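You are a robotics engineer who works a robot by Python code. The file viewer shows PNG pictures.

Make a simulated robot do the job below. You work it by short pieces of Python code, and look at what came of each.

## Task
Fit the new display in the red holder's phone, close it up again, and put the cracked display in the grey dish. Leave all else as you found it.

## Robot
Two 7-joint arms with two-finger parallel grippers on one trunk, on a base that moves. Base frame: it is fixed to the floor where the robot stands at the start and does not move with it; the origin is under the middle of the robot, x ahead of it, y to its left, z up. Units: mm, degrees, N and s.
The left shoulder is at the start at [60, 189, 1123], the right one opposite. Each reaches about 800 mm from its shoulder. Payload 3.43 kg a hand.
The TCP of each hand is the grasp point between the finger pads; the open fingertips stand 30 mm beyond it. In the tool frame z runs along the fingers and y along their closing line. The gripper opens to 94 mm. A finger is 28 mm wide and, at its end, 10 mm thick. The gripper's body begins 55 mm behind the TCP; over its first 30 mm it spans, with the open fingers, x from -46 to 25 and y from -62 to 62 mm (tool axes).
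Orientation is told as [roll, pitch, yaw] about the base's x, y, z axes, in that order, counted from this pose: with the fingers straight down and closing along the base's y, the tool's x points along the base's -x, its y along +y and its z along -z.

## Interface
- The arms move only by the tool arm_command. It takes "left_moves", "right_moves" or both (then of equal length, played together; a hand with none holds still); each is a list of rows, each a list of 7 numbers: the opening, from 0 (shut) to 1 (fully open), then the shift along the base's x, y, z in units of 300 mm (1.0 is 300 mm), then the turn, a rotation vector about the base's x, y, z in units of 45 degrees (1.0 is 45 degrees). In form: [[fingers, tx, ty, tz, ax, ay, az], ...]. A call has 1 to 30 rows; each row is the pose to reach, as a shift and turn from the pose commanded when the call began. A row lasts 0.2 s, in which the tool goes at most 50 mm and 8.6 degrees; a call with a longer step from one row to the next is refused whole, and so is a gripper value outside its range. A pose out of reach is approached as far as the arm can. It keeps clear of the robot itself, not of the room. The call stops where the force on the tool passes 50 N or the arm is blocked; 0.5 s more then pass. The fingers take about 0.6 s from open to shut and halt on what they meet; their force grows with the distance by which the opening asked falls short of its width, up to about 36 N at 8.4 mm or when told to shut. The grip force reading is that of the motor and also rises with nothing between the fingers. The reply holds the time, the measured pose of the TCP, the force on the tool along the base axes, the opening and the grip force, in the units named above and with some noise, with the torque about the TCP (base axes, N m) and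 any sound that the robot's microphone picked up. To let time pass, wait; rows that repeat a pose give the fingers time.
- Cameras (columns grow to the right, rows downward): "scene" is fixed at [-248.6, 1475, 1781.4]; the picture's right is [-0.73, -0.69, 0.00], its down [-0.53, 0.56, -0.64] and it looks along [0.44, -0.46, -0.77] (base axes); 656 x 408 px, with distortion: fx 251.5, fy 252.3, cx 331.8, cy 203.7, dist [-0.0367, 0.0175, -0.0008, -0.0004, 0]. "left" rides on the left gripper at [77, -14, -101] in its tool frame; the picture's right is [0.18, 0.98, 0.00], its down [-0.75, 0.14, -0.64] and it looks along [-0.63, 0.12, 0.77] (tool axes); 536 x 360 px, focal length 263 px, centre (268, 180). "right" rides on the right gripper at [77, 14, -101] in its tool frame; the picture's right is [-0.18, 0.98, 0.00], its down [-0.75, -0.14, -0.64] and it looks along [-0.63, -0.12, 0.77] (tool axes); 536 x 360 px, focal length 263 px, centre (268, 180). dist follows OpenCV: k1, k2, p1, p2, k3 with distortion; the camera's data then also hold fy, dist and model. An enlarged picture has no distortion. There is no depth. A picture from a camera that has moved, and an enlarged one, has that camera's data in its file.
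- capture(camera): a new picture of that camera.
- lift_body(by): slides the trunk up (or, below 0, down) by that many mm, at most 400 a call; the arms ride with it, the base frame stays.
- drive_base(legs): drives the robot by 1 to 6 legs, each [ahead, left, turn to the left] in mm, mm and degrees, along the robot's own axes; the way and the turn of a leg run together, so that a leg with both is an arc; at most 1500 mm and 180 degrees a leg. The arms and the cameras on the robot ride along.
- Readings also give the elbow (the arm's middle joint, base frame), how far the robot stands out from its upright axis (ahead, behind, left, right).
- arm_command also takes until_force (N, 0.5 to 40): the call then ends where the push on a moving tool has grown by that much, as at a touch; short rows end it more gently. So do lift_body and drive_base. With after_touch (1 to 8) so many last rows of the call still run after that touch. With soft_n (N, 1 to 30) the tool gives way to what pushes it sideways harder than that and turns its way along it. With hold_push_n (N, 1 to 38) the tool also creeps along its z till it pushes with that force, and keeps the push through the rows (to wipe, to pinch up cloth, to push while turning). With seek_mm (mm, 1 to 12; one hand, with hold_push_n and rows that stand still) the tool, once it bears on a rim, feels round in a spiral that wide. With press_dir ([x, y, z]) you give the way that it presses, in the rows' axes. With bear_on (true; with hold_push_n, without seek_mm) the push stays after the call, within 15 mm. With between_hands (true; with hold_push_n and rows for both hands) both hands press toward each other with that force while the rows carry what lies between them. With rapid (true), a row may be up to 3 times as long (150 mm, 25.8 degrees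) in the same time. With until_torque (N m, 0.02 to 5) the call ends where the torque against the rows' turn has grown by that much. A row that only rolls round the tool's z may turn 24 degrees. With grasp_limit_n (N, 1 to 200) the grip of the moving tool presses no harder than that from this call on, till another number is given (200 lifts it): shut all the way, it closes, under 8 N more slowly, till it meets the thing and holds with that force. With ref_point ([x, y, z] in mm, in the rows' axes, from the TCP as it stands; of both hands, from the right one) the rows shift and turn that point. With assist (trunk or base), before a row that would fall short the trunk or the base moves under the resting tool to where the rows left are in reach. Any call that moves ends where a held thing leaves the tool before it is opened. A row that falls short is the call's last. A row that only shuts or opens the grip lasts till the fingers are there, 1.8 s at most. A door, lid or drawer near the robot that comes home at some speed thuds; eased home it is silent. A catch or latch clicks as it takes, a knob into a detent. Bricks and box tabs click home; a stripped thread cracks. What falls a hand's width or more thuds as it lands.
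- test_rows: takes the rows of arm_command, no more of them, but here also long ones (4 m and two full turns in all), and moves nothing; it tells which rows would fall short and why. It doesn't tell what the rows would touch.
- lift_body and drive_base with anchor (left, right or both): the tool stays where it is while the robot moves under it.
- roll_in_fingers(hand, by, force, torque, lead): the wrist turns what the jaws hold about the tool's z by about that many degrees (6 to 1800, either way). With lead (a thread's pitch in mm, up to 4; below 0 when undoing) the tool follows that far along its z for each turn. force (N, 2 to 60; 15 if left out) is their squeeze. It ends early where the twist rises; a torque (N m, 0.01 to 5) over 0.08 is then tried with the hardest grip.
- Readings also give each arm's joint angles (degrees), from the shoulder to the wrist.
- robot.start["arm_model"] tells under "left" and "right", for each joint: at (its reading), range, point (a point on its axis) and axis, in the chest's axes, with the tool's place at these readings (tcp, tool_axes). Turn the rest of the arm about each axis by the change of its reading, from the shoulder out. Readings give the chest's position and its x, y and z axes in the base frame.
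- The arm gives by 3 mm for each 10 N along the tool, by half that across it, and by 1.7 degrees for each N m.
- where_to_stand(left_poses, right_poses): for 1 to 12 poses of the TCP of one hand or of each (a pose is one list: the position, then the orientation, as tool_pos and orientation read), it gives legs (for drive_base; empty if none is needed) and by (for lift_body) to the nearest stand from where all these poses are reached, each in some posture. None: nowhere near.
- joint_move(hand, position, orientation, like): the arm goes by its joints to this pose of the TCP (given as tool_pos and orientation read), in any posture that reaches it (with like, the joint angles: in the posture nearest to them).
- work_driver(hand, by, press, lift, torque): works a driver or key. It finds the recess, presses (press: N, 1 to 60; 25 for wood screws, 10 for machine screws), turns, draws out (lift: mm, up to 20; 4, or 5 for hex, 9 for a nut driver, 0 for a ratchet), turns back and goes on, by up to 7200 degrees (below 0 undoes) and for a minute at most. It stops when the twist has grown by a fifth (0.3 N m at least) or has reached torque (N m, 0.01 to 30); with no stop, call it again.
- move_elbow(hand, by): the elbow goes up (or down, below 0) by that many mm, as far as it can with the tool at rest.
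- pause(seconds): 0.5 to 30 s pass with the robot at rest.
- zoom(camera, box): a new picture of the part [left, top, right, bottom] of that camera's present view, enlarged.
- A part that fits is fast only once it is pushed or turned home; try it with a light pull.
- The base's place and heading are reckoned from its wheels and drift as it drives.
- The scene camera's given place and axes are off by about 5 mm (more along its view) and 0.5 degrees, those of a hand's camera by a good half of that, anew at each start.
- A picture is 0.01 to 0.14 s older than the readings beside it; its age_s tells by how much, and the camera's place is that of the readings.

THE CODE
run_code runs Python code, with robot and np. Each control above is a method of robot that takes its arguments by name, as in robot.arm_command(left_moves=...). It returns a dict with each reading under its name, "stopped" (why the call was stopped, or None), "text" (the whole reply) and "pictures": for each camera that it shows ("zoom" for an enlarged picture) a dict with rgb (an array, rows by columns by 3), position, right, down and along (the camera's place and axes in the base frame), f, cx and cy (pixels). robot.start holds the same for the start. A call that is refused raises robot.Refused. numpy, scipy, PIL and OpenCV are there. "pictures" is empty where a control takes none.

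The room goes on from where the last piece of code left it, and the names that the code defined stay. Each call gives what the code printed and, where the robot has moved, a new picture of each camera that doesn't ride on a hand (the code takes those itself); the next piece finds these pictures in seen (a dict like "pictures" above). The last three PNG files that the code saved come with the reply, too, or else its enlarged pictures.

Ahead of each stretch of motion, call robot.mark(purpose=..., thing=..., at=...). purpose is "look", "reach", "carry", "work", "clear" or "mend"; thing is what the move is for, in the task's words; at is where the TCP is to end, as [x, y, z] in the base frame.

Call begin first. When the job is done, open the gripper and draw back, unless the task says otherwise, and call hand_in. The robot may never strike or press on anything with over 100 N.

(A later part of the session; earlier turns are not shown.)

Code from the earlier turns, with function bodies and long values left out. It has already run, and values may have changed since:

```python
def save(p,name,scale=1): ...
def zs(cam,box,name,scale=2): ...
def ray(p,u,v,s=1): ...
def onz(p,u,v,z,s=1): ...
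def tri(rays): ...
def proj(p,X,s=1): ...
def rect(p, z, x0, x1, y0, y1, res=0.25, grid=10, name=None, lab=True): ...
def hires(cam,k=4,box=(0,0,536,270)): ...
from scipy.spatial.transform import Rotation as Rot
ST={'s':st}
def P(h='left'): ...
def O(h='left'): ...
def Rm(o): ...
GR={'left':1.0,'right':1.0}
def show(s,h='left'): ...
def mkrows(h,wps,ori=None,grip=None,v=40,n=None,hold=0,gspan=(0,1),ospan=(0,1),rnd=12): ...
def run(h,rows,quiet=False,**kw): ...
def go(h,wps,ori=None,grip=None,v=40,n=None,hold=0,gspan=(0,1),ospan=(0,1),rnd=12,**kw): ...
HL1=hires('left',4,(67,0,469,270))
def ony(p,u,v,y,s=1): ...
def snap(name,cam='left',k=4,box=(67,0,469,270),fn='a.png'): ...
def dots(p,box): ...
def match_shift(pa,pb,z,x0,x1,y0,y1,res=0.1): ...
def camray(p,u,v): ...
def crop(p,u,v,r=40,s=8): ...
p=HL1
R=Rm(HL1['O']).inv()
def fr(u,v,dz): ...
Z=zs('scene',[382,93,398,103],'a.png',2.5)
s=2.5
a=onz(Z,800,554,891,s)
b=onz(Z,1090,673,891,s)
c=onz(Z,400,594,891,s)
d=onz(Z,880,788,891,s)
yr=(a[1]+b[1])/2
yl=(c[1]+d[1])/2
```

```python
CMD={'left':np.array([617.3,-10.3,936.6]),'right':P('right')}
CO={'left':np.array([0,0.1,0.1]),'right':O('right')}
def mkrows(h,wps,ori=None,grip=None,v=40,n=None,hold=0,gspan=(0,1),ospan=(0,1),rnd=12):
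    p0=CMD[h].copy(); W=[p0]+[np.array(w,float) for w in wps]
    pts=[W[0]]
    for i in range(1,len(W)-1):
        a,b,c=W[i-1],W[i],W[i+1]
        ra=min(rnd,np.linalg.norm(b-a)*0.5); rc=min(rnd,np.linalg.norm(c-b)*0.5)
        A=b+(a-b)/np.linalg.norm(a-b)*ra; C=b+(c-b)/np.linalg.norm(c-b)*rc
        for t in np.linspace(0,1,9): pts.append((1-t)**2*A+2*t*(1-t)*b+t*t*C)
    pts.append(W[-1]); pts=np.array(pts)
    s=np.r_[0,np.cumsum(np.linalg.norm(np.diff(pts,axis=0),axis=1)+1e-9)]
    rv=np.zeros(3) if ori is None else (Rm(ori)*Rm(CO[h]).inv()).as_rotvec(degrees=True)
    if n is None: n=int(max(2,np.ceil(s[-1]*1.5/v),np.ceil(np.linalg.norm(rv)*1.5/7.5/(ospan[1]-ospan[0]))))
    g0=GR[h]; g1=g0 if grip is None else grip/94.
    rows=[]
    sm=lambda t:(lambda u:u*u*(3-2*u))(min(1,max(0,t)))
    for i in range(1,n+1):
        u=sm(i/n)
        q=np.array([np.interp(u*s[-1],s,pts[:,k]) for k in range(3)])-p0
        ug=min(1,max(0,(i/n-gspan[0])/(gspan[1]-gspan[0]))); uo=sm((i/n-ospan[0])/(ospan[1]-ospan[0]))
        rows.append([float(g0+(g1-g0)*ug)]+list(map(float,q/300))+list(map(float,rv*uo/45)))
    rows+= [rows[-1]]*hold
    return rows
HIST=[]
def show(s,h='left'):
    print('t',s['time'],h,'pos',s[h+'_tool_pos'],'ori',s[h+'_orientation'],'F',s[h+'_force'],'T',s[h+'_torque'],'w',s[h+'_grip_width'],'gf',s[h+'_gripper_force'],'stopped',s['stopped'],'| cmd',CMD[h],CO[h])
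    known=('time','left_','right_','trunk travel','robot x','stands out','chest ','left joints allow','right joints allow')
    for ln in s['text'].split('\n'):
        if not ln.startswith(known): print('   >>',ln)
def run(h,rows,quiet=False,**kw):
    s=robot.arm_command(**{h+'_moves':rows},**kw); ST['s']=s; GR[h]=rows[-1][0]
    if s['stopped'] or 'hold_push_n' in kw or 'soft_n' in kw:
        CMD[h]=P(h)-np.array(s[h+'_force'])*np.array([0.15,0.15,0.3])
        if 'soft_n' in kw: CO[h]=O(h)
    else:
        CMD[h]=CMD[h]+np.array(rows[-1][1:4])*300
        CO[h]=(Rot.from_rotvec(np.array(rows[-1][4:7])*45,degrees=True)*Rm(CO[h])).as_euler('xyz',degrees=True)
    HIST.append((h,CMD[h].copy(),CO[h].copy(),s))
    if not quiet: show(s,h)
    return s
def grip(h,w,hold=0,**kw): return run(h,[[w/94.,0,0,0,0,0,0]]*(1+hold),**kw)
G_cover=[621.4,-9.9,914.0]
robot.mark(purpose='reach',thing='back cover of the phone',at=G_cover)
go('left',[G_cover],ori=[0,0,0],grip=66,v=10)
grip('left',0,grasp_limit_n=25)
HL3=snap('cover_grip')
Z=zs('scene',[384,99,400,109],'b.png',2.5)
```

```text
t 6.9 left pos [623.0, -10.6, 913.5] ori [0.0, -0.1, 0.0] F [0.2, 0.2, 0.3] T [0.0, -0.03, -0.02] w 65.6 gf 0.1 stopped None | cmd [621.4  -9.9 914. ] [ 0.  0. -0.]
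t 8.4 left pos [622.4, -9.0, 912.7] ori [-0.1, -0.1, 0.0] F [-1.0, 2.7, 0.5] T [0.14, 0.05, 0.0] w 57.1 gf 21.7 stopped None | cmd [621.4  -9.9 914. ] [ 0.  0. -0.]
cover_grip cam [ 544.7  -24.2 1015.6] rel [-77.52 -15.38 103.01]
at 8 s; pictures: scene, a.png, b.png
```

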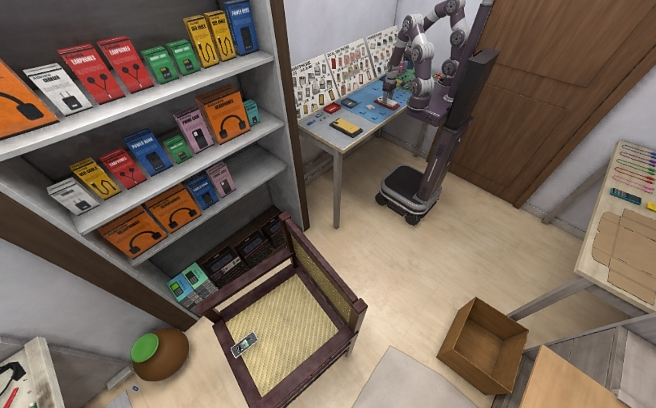

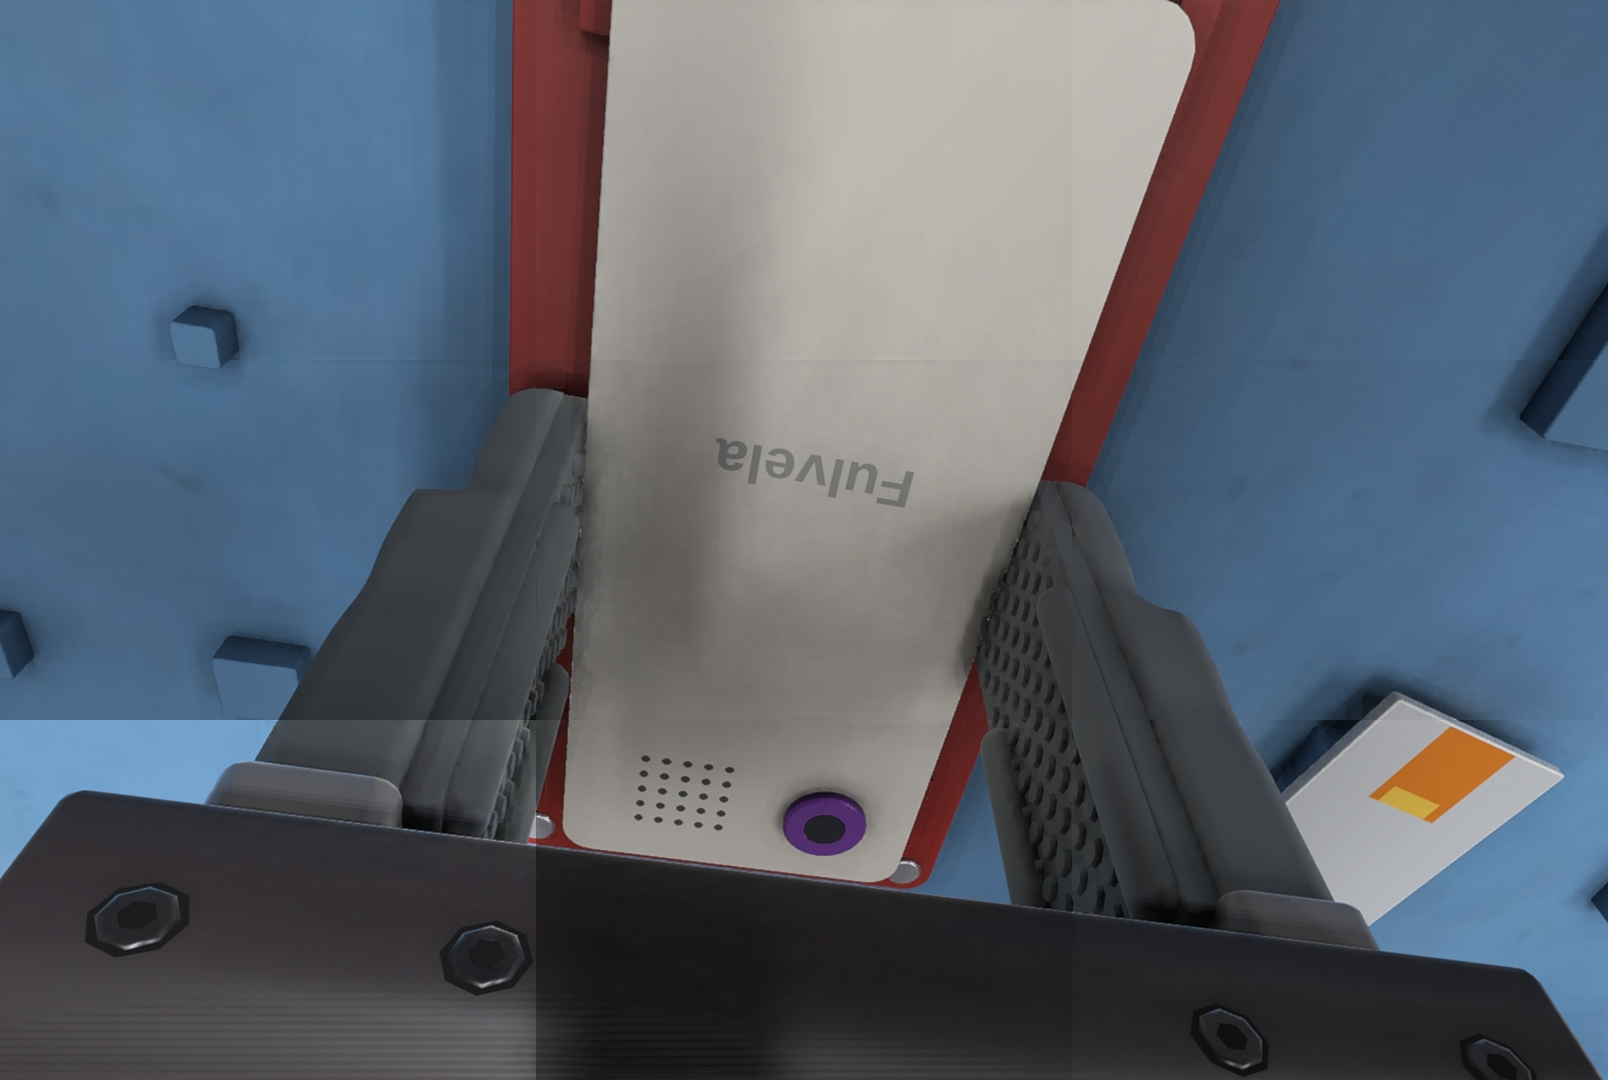

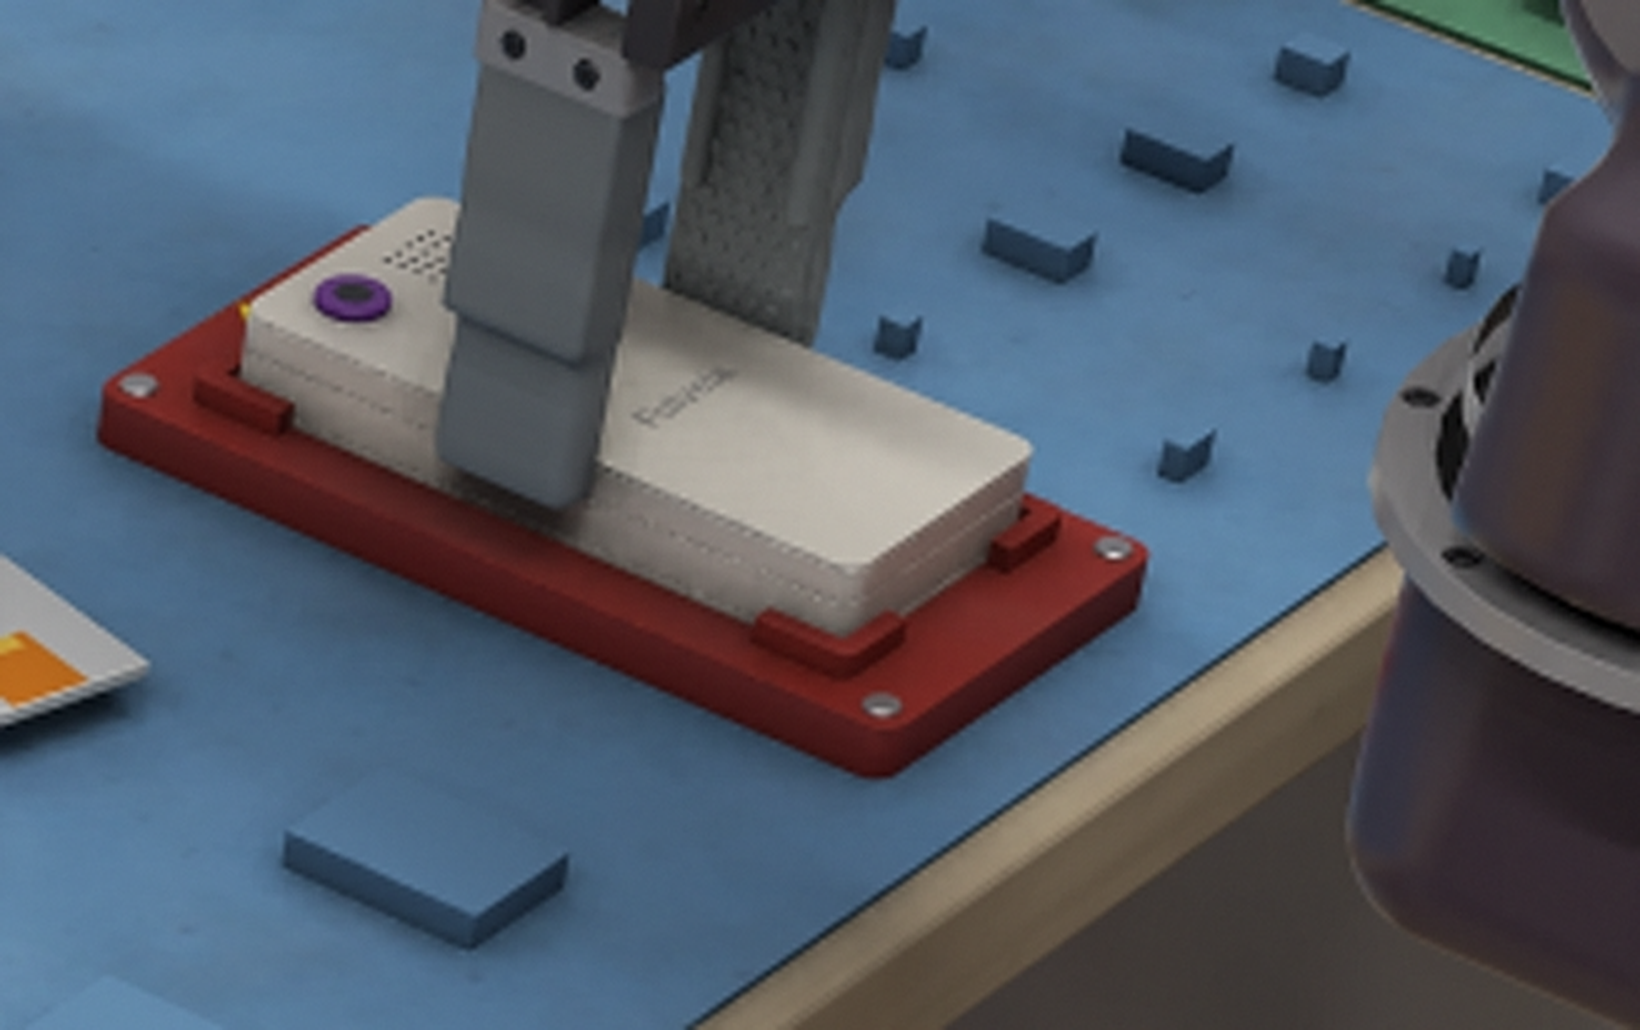

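```python
robot.mark(purpose='work',thing='back cover of the phone',at=[621.4,-9.5,921])
go('left',[[621.4,-9.5,921]],n=5,hold=1)
Z=zs('scene',[384,99,400,109],'b.png',2.5)
```

```text
t 9.7 left pos [622.7, -10.3, 919.5] ori [-0.3, -0.3, 0.1] F [-0.8, -0.2, 0.0] T [-0.01, 0.01, 0.0] w 57.1 gf 21.5 stopped None | cmd [621.4  -9.5 921. ] [ 0.  0. -0.]
   >> heard: pop
at 10 s; pictures: scene, b.png
```

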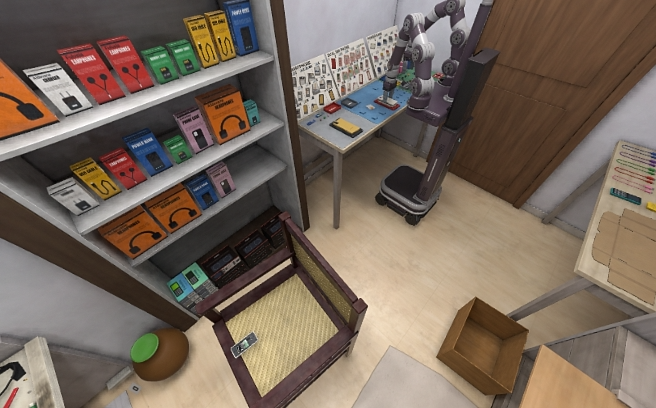

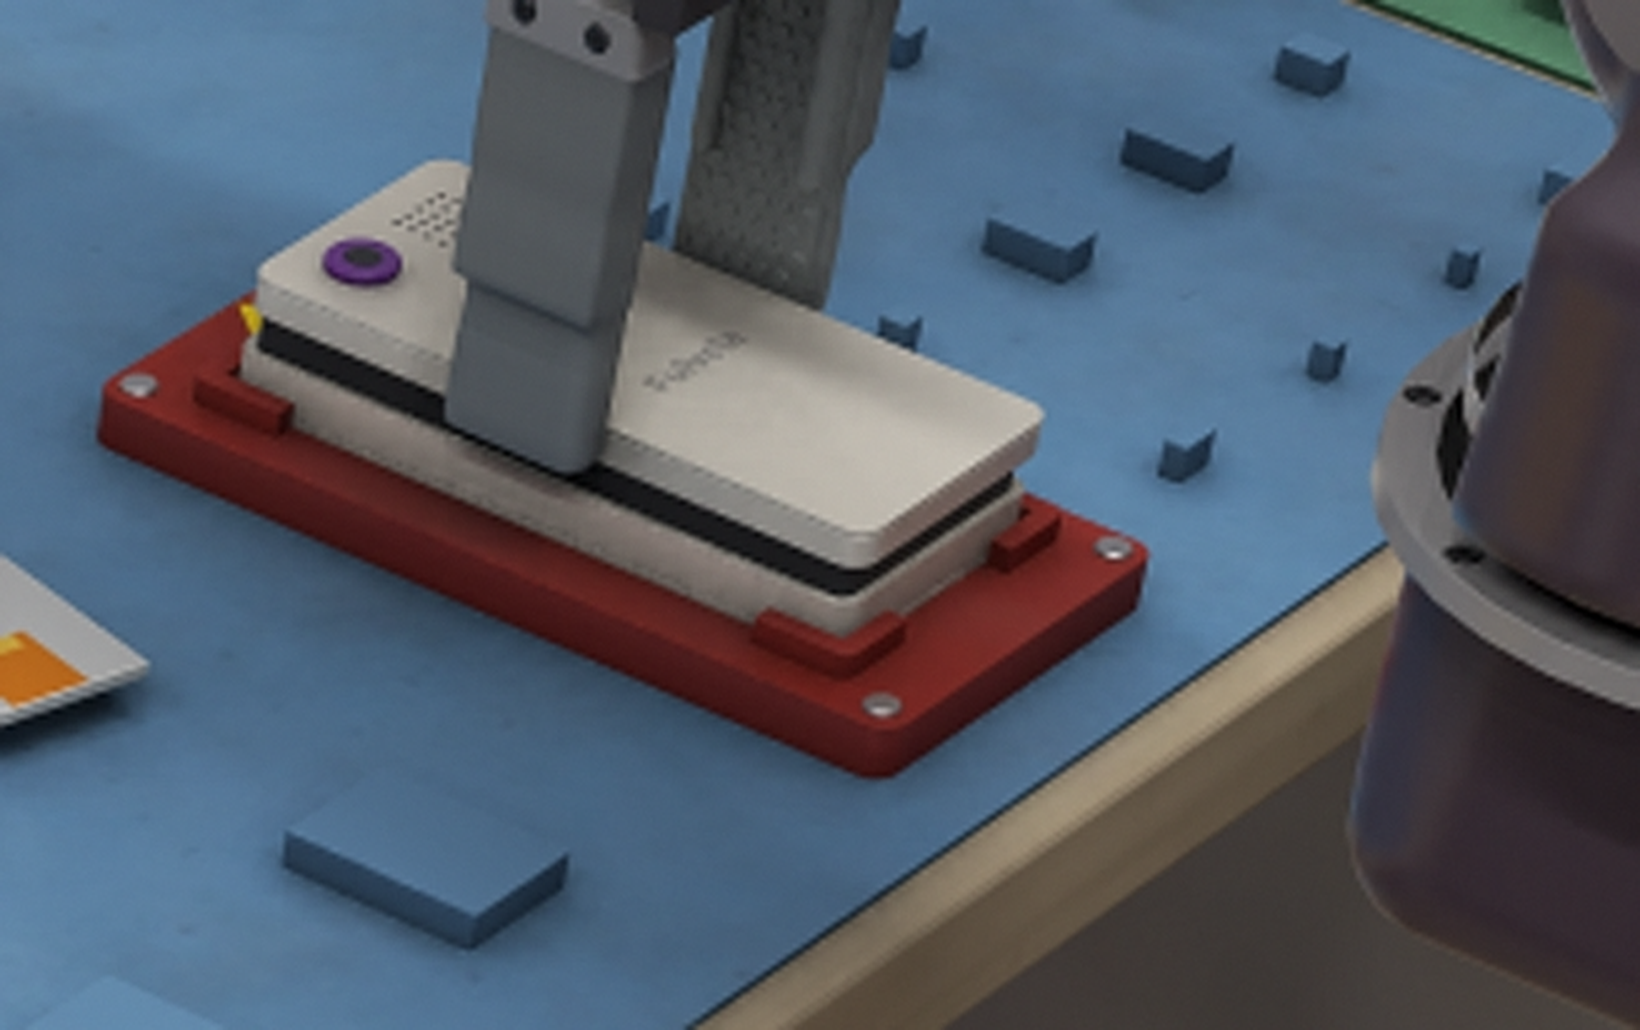

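```python
snap('cover_held',fn=None)
PL_cover=np.array([803,-68,893.3])
rows=mkrows('left',[[621.4,-9.5,948],[803,-68,948],[803,-68,899]],rnd=22)
print(robot.test_rows(left_moves=rows)['text'])
robot.mark(purpose='carry',thing='back cover',at=PL_cover.tolist())
run('left',rows)
go('left',[[803,-68,890]],n=5,until_force=2.0)
snap('cover_down')
Z=zs('scene',[360,84,400,109],'b.png',2.5)
```

```text
cover_held cam [ 543.3  -23.8 1020.5] rel [-78.89 -13.89 101.34]
every row is in reach
t 12.2 left pos [804.9, -68.7, 898.1] ori [-0.2, 0.0, -0.2] F [-0.4, -0.4, -0.5] T [0.02, -0.01, -0.02] w 57.1 gf 20.9 stopped None | cmd [803. -68. 899.] [ 0.  0. -0.]
t 13.6 left pos [804.1, -69.1, 892.4] ori [-0.2, 0.0, -0.2] F [-1.1, 0.0, 0.0] T [0.0, -0.06, 0.02] w 57.1 gf 21.7 stopped stopped in row 4 (left hand): the force on the tool changed by as much as was asked; the commanded pose now lies on the row's line, as far along as the tool got | cmd [804.26 -69.1  892.4 ] [ 0.  0. -0.]
   >> stopped in row 4 (left hand): the force on the tool changed by as much as was asked; the commanded pose now lies on the row's line, as far along as the tool got
cover_down cam [727.5 -81.6 995.2] rel [-76.56 -13.13 102.75]
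at 14 s; pictures: scene, a.png, b.png
```

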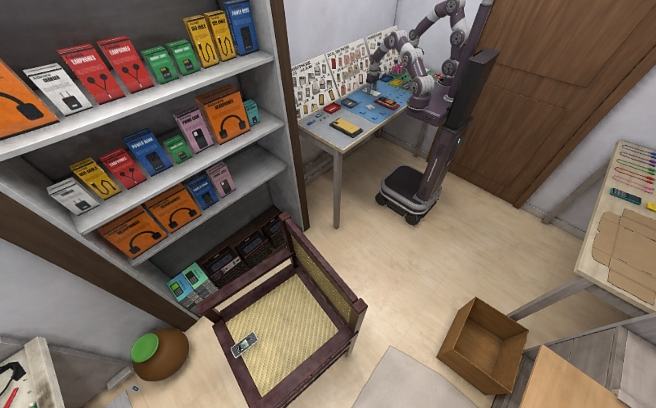

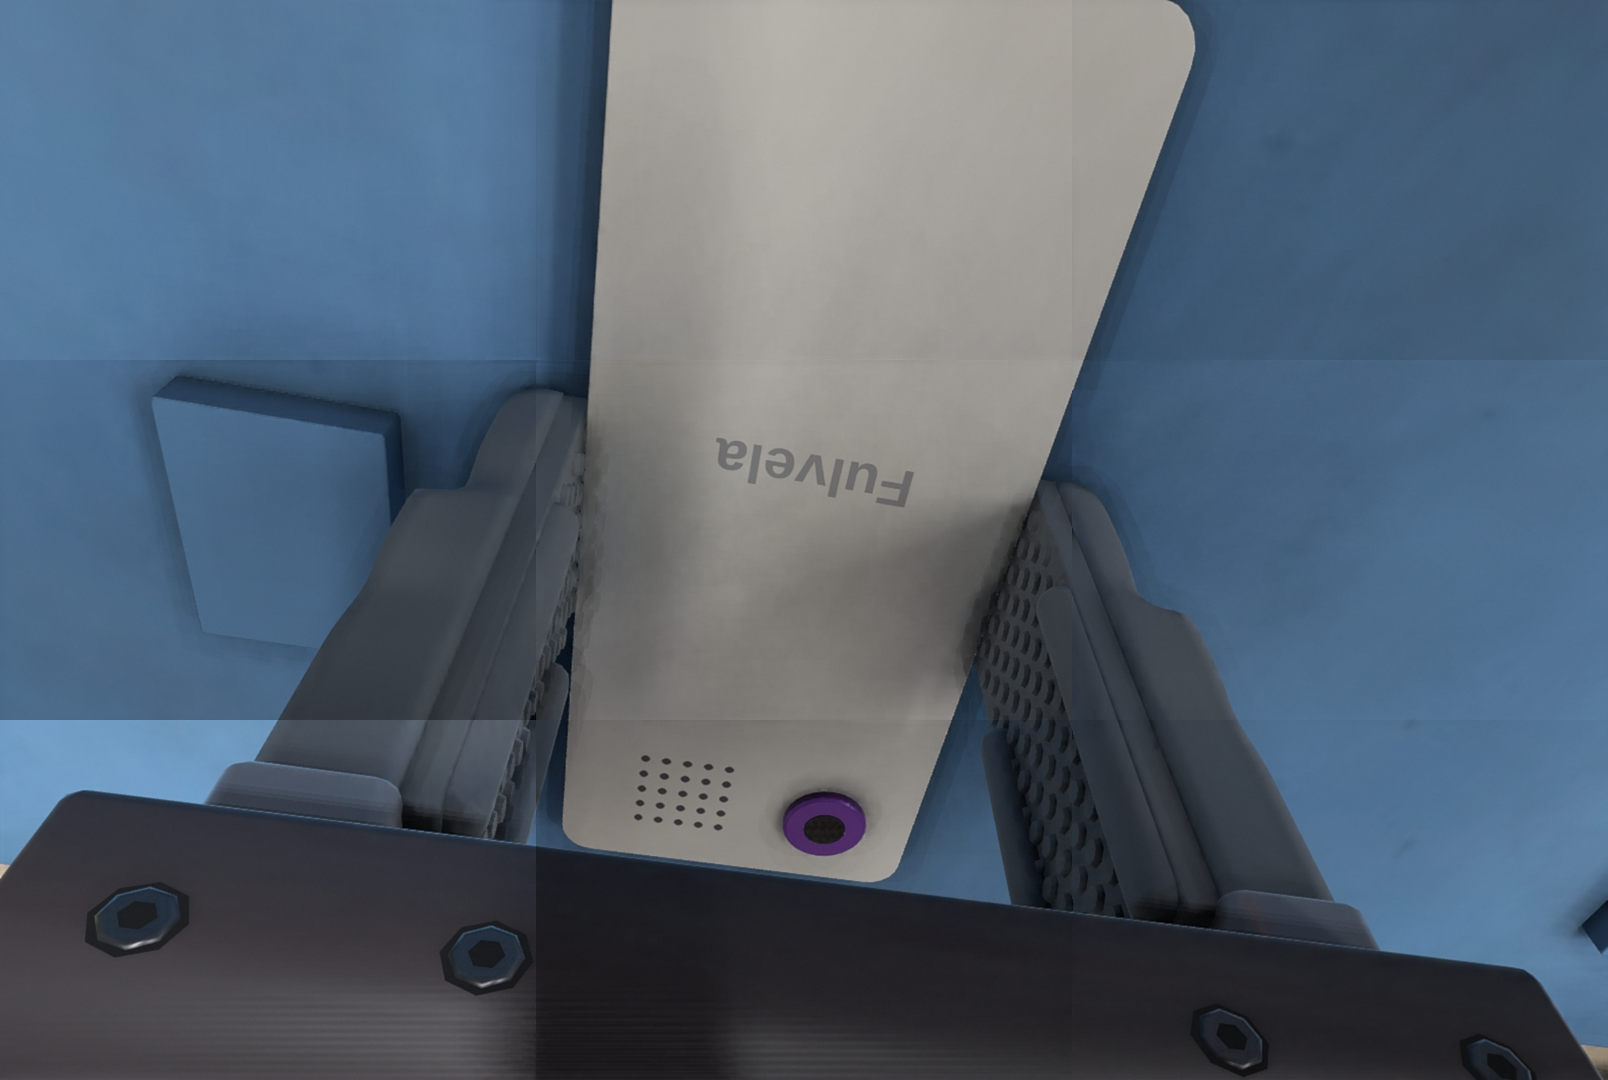

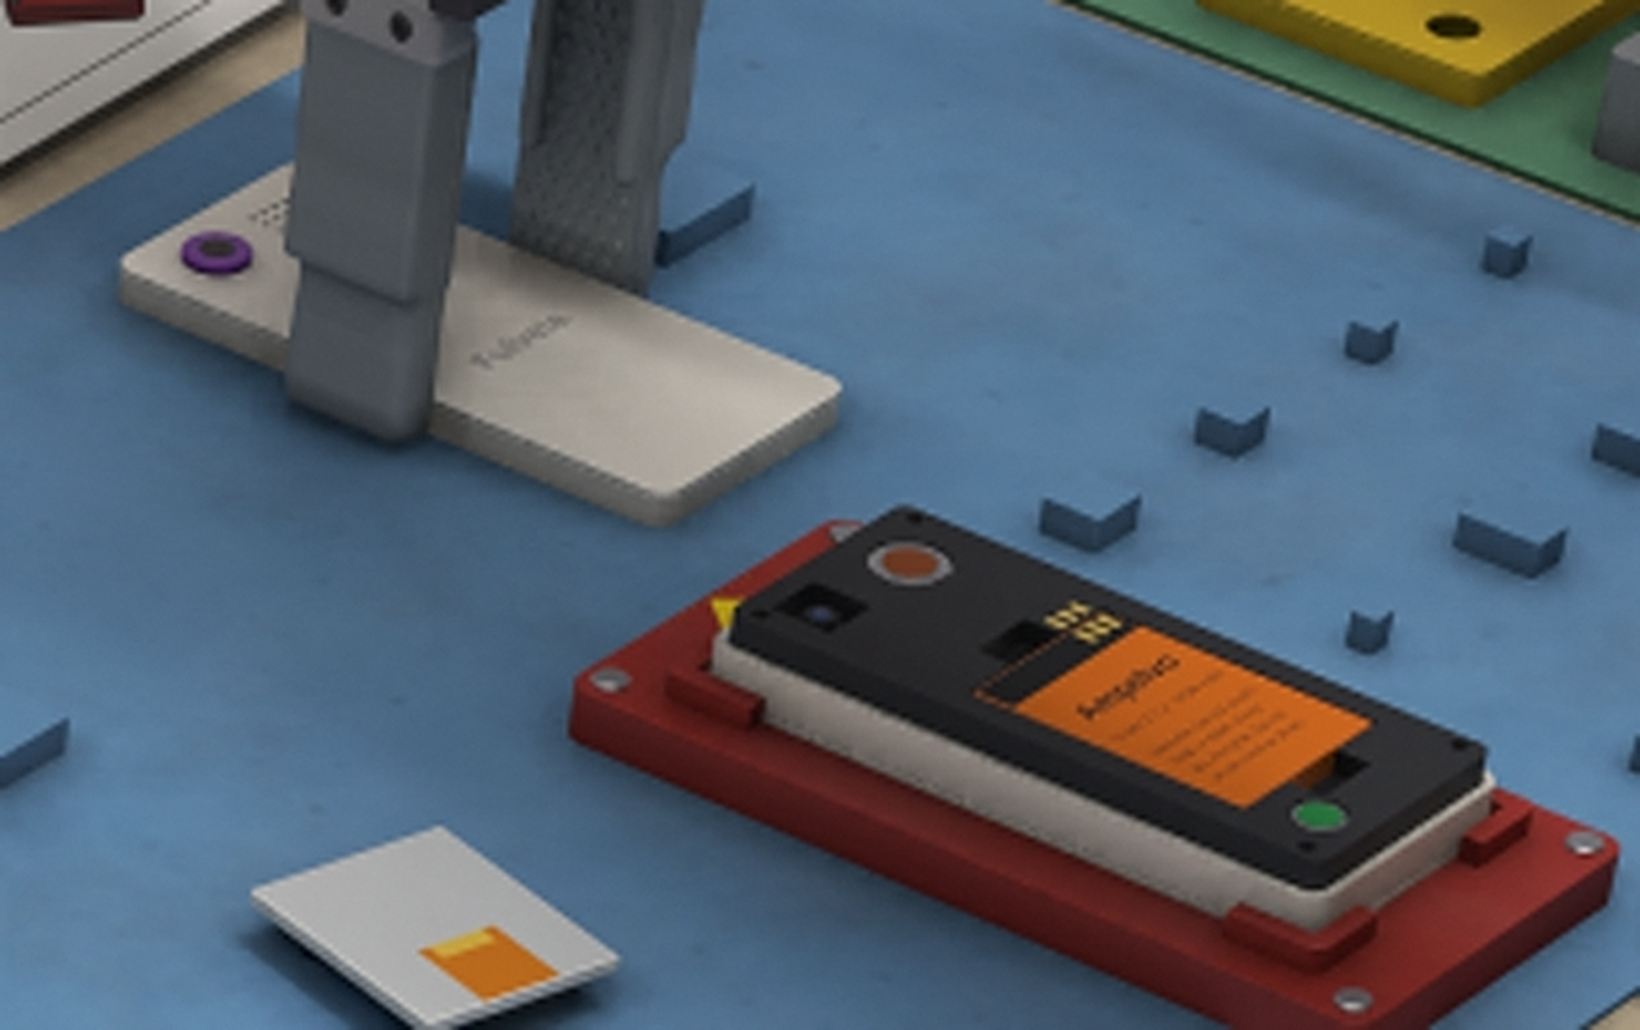

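```python
CMD['left']=np.array([803,-68,893.5]); PL_cover=CMD['left'].copy()
def run(h,rows,quiet=False,**kw):
    c0=CMD[h].copy()
    s=robot.arm_command(**{h+'_moves':rows},**kw); ST['s']=s; GR[h]=rows[-1][0]
    end=c0+np.array(rows[-1][1:4])*300
    if s['stopped'] or 'hold_push_n' in kw:
        # vertical moves only: keep x,y, take z from the reading
        CMD[h]=np.array([end[0],end[1],P(h)[2]+0.8-s[h+'_force'][2]*0.3])
        print('!! z taken from reading')
    else:
        CMD[h]=end
        CO[h]=(Rot.from_rotvec(np.array(rows[-1][4:7])*45,degrees=True)*Rm(CO[h])).as_euler('xyz',degrees=True)
    HIST.append((h,CMD[h].copy(),CO[h].copy(),s))
    if not quiet: show(s,h)
    return s
robot.mark(purpose='clear',thing='back cover',at=[803,-68,925])
grip('left',66)
robot.mark(purpose='reach',thing='mid frame of the phone',at=[621.4,-9.5,913])
go('left',[[803,-68,945],[606,-9.5,966]],grip=76,rnd=30,gspan=(0.3,0.9),hold=1)
H=snap('frame_hover')
rect(H,889,535,700,-55,35,0.125,10,'b.png');
Z=zs('scene',[360,84,400,109],'c.png',2.5)
```

```text
t 14.1 left pos [803.6, -69.6, 892.5] ori [-0.2, 0.0, -0.2] F [-0.2, 0.3, 0.4] T [-0.01, 0.01, 0.01] w 66.1 gf 0.0 stopped None | cmd [803.  -68.  893.5] [ 0.  0. -0.]
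t 16.6 left pos [605.7, -9.3, 964.7] ori [-0.4, 0.0, 0.0] F [-0.4, -0.3, -0.1] T [0.01, 0.02, 0.01] w 75.0 gf 0.2 stopped None | cmd [606.   -9.5 966. ] [ 0.  0. -0.]
frame_hover cam [ 530.   -23.  1068.2] rel [-75.7  -14.42 103.4 ]
at 17 s; pictures: scene, a.png, b.png, c.png
```

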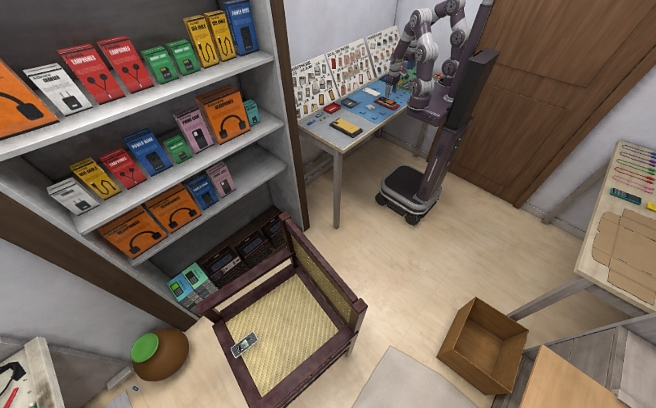

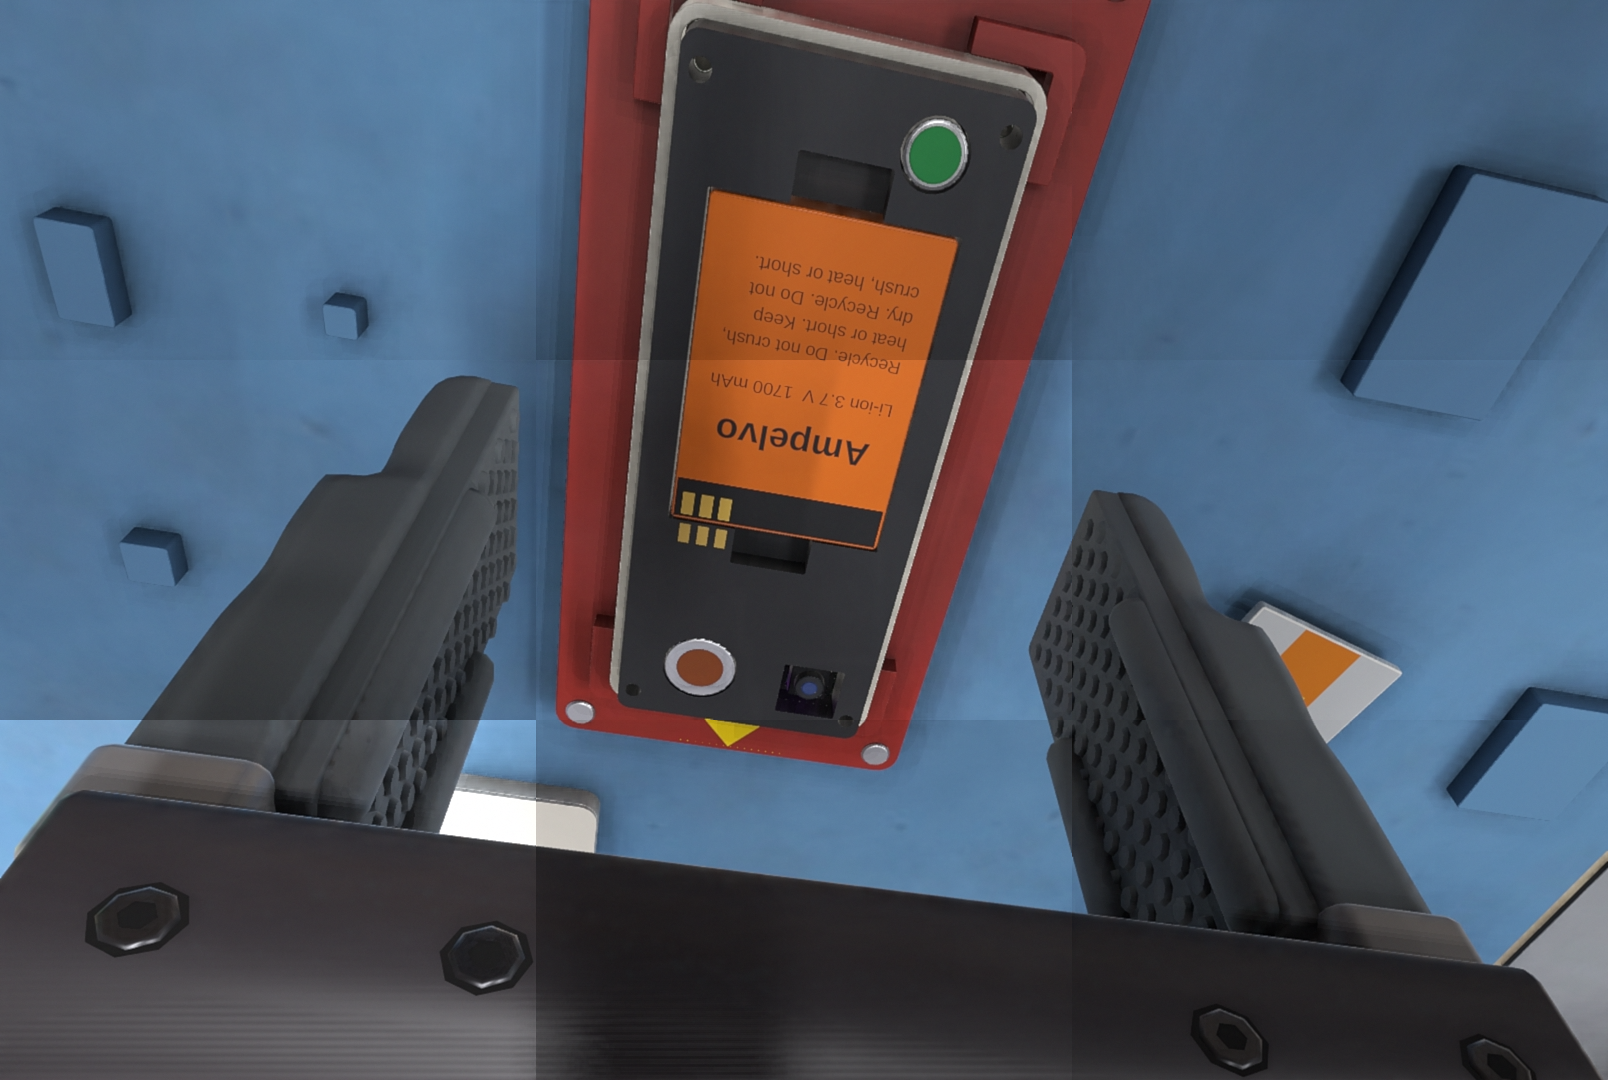

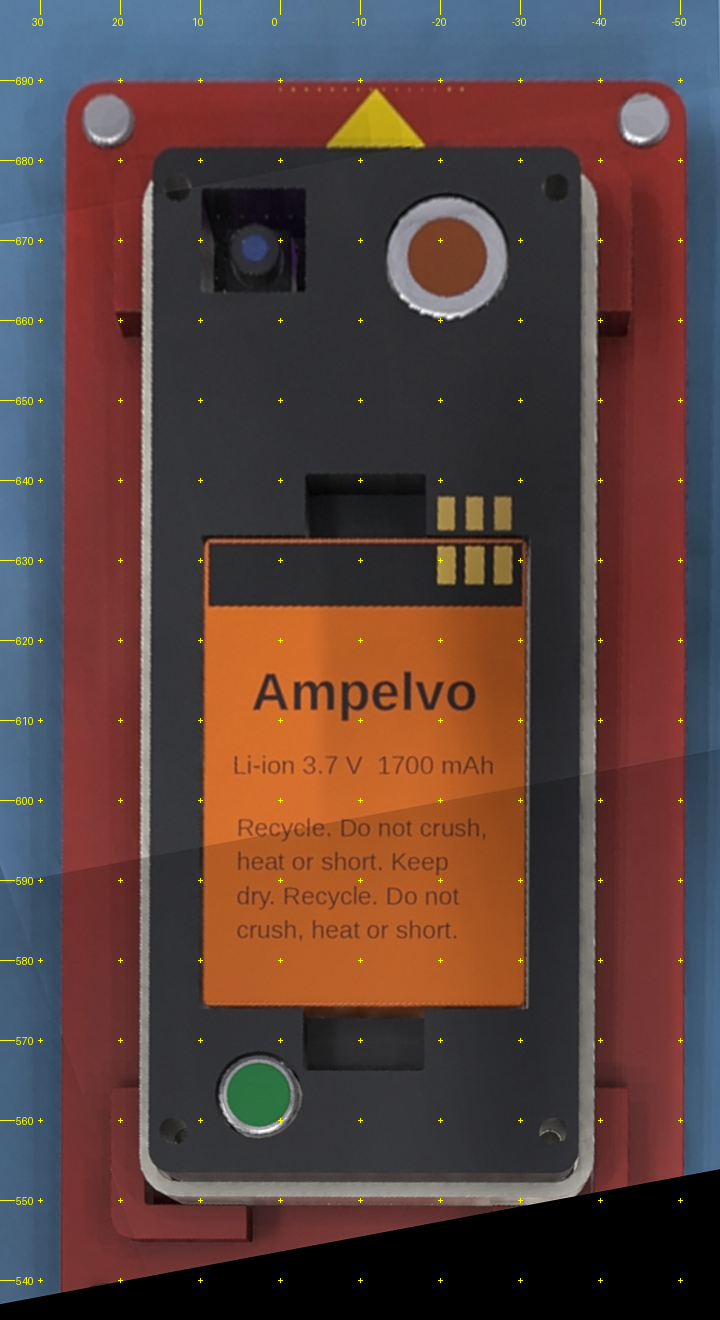

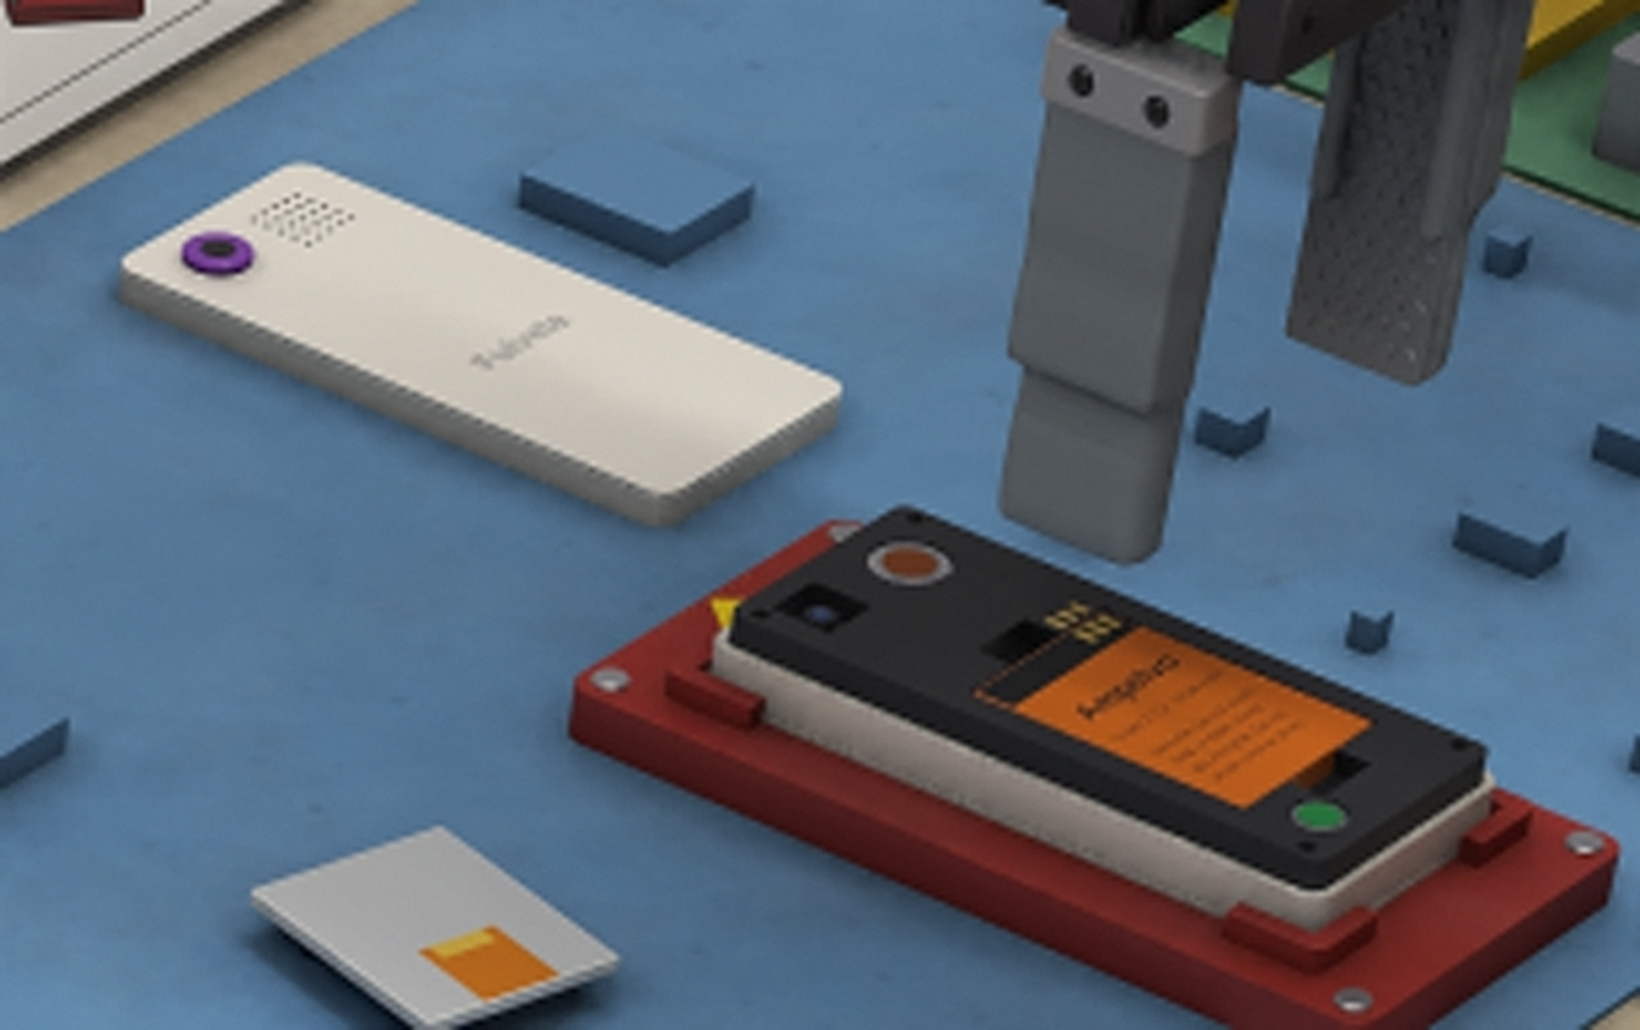

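```python
G_frame=[621.4,-9.5,913.6]
robot.mark(purpose='reach',thing='mid frame of the phone',at=G_frame)
go('left',[[621.4,-9.5,935],G_frame],grip=62,v=20,rnd=10,gspan=(0,0.7))
grip('left',0,hold=1,grasp_limit_n=25)
H=snap('frame_grip')
Z=zs('scene',[384,99,400,109],'b.png',2.5)
```

```text
t 18.1 left pos [622.0, -10.3, 912.4] ori [-0.3, 0.0, 0.0] F [0.5, 0.2, -1.5] T [-0.01, 0.01, 0.01] w 62.2 gf 0.1 stopped None | cmd [621.4  -9.5 913.6] [ 0.  0. -0.]
t 19.3 left pos [623.4, -9.3, 912.8] ori [-0.3, 0.0, 0.0] F [2.1, 1.4, 1.4] T [-0.01, -0.06, 0.01] w 52.9 gf 21.5 stopped None | cmd [621.4  -9.5 913.6] [ 0.  0. -0.]
frame_grip cam [ 544.5  -22.3 1013.7] rel [-78.9  -13.53 100.83]
at 19 s; pictures: scene, a.png, b.png
```

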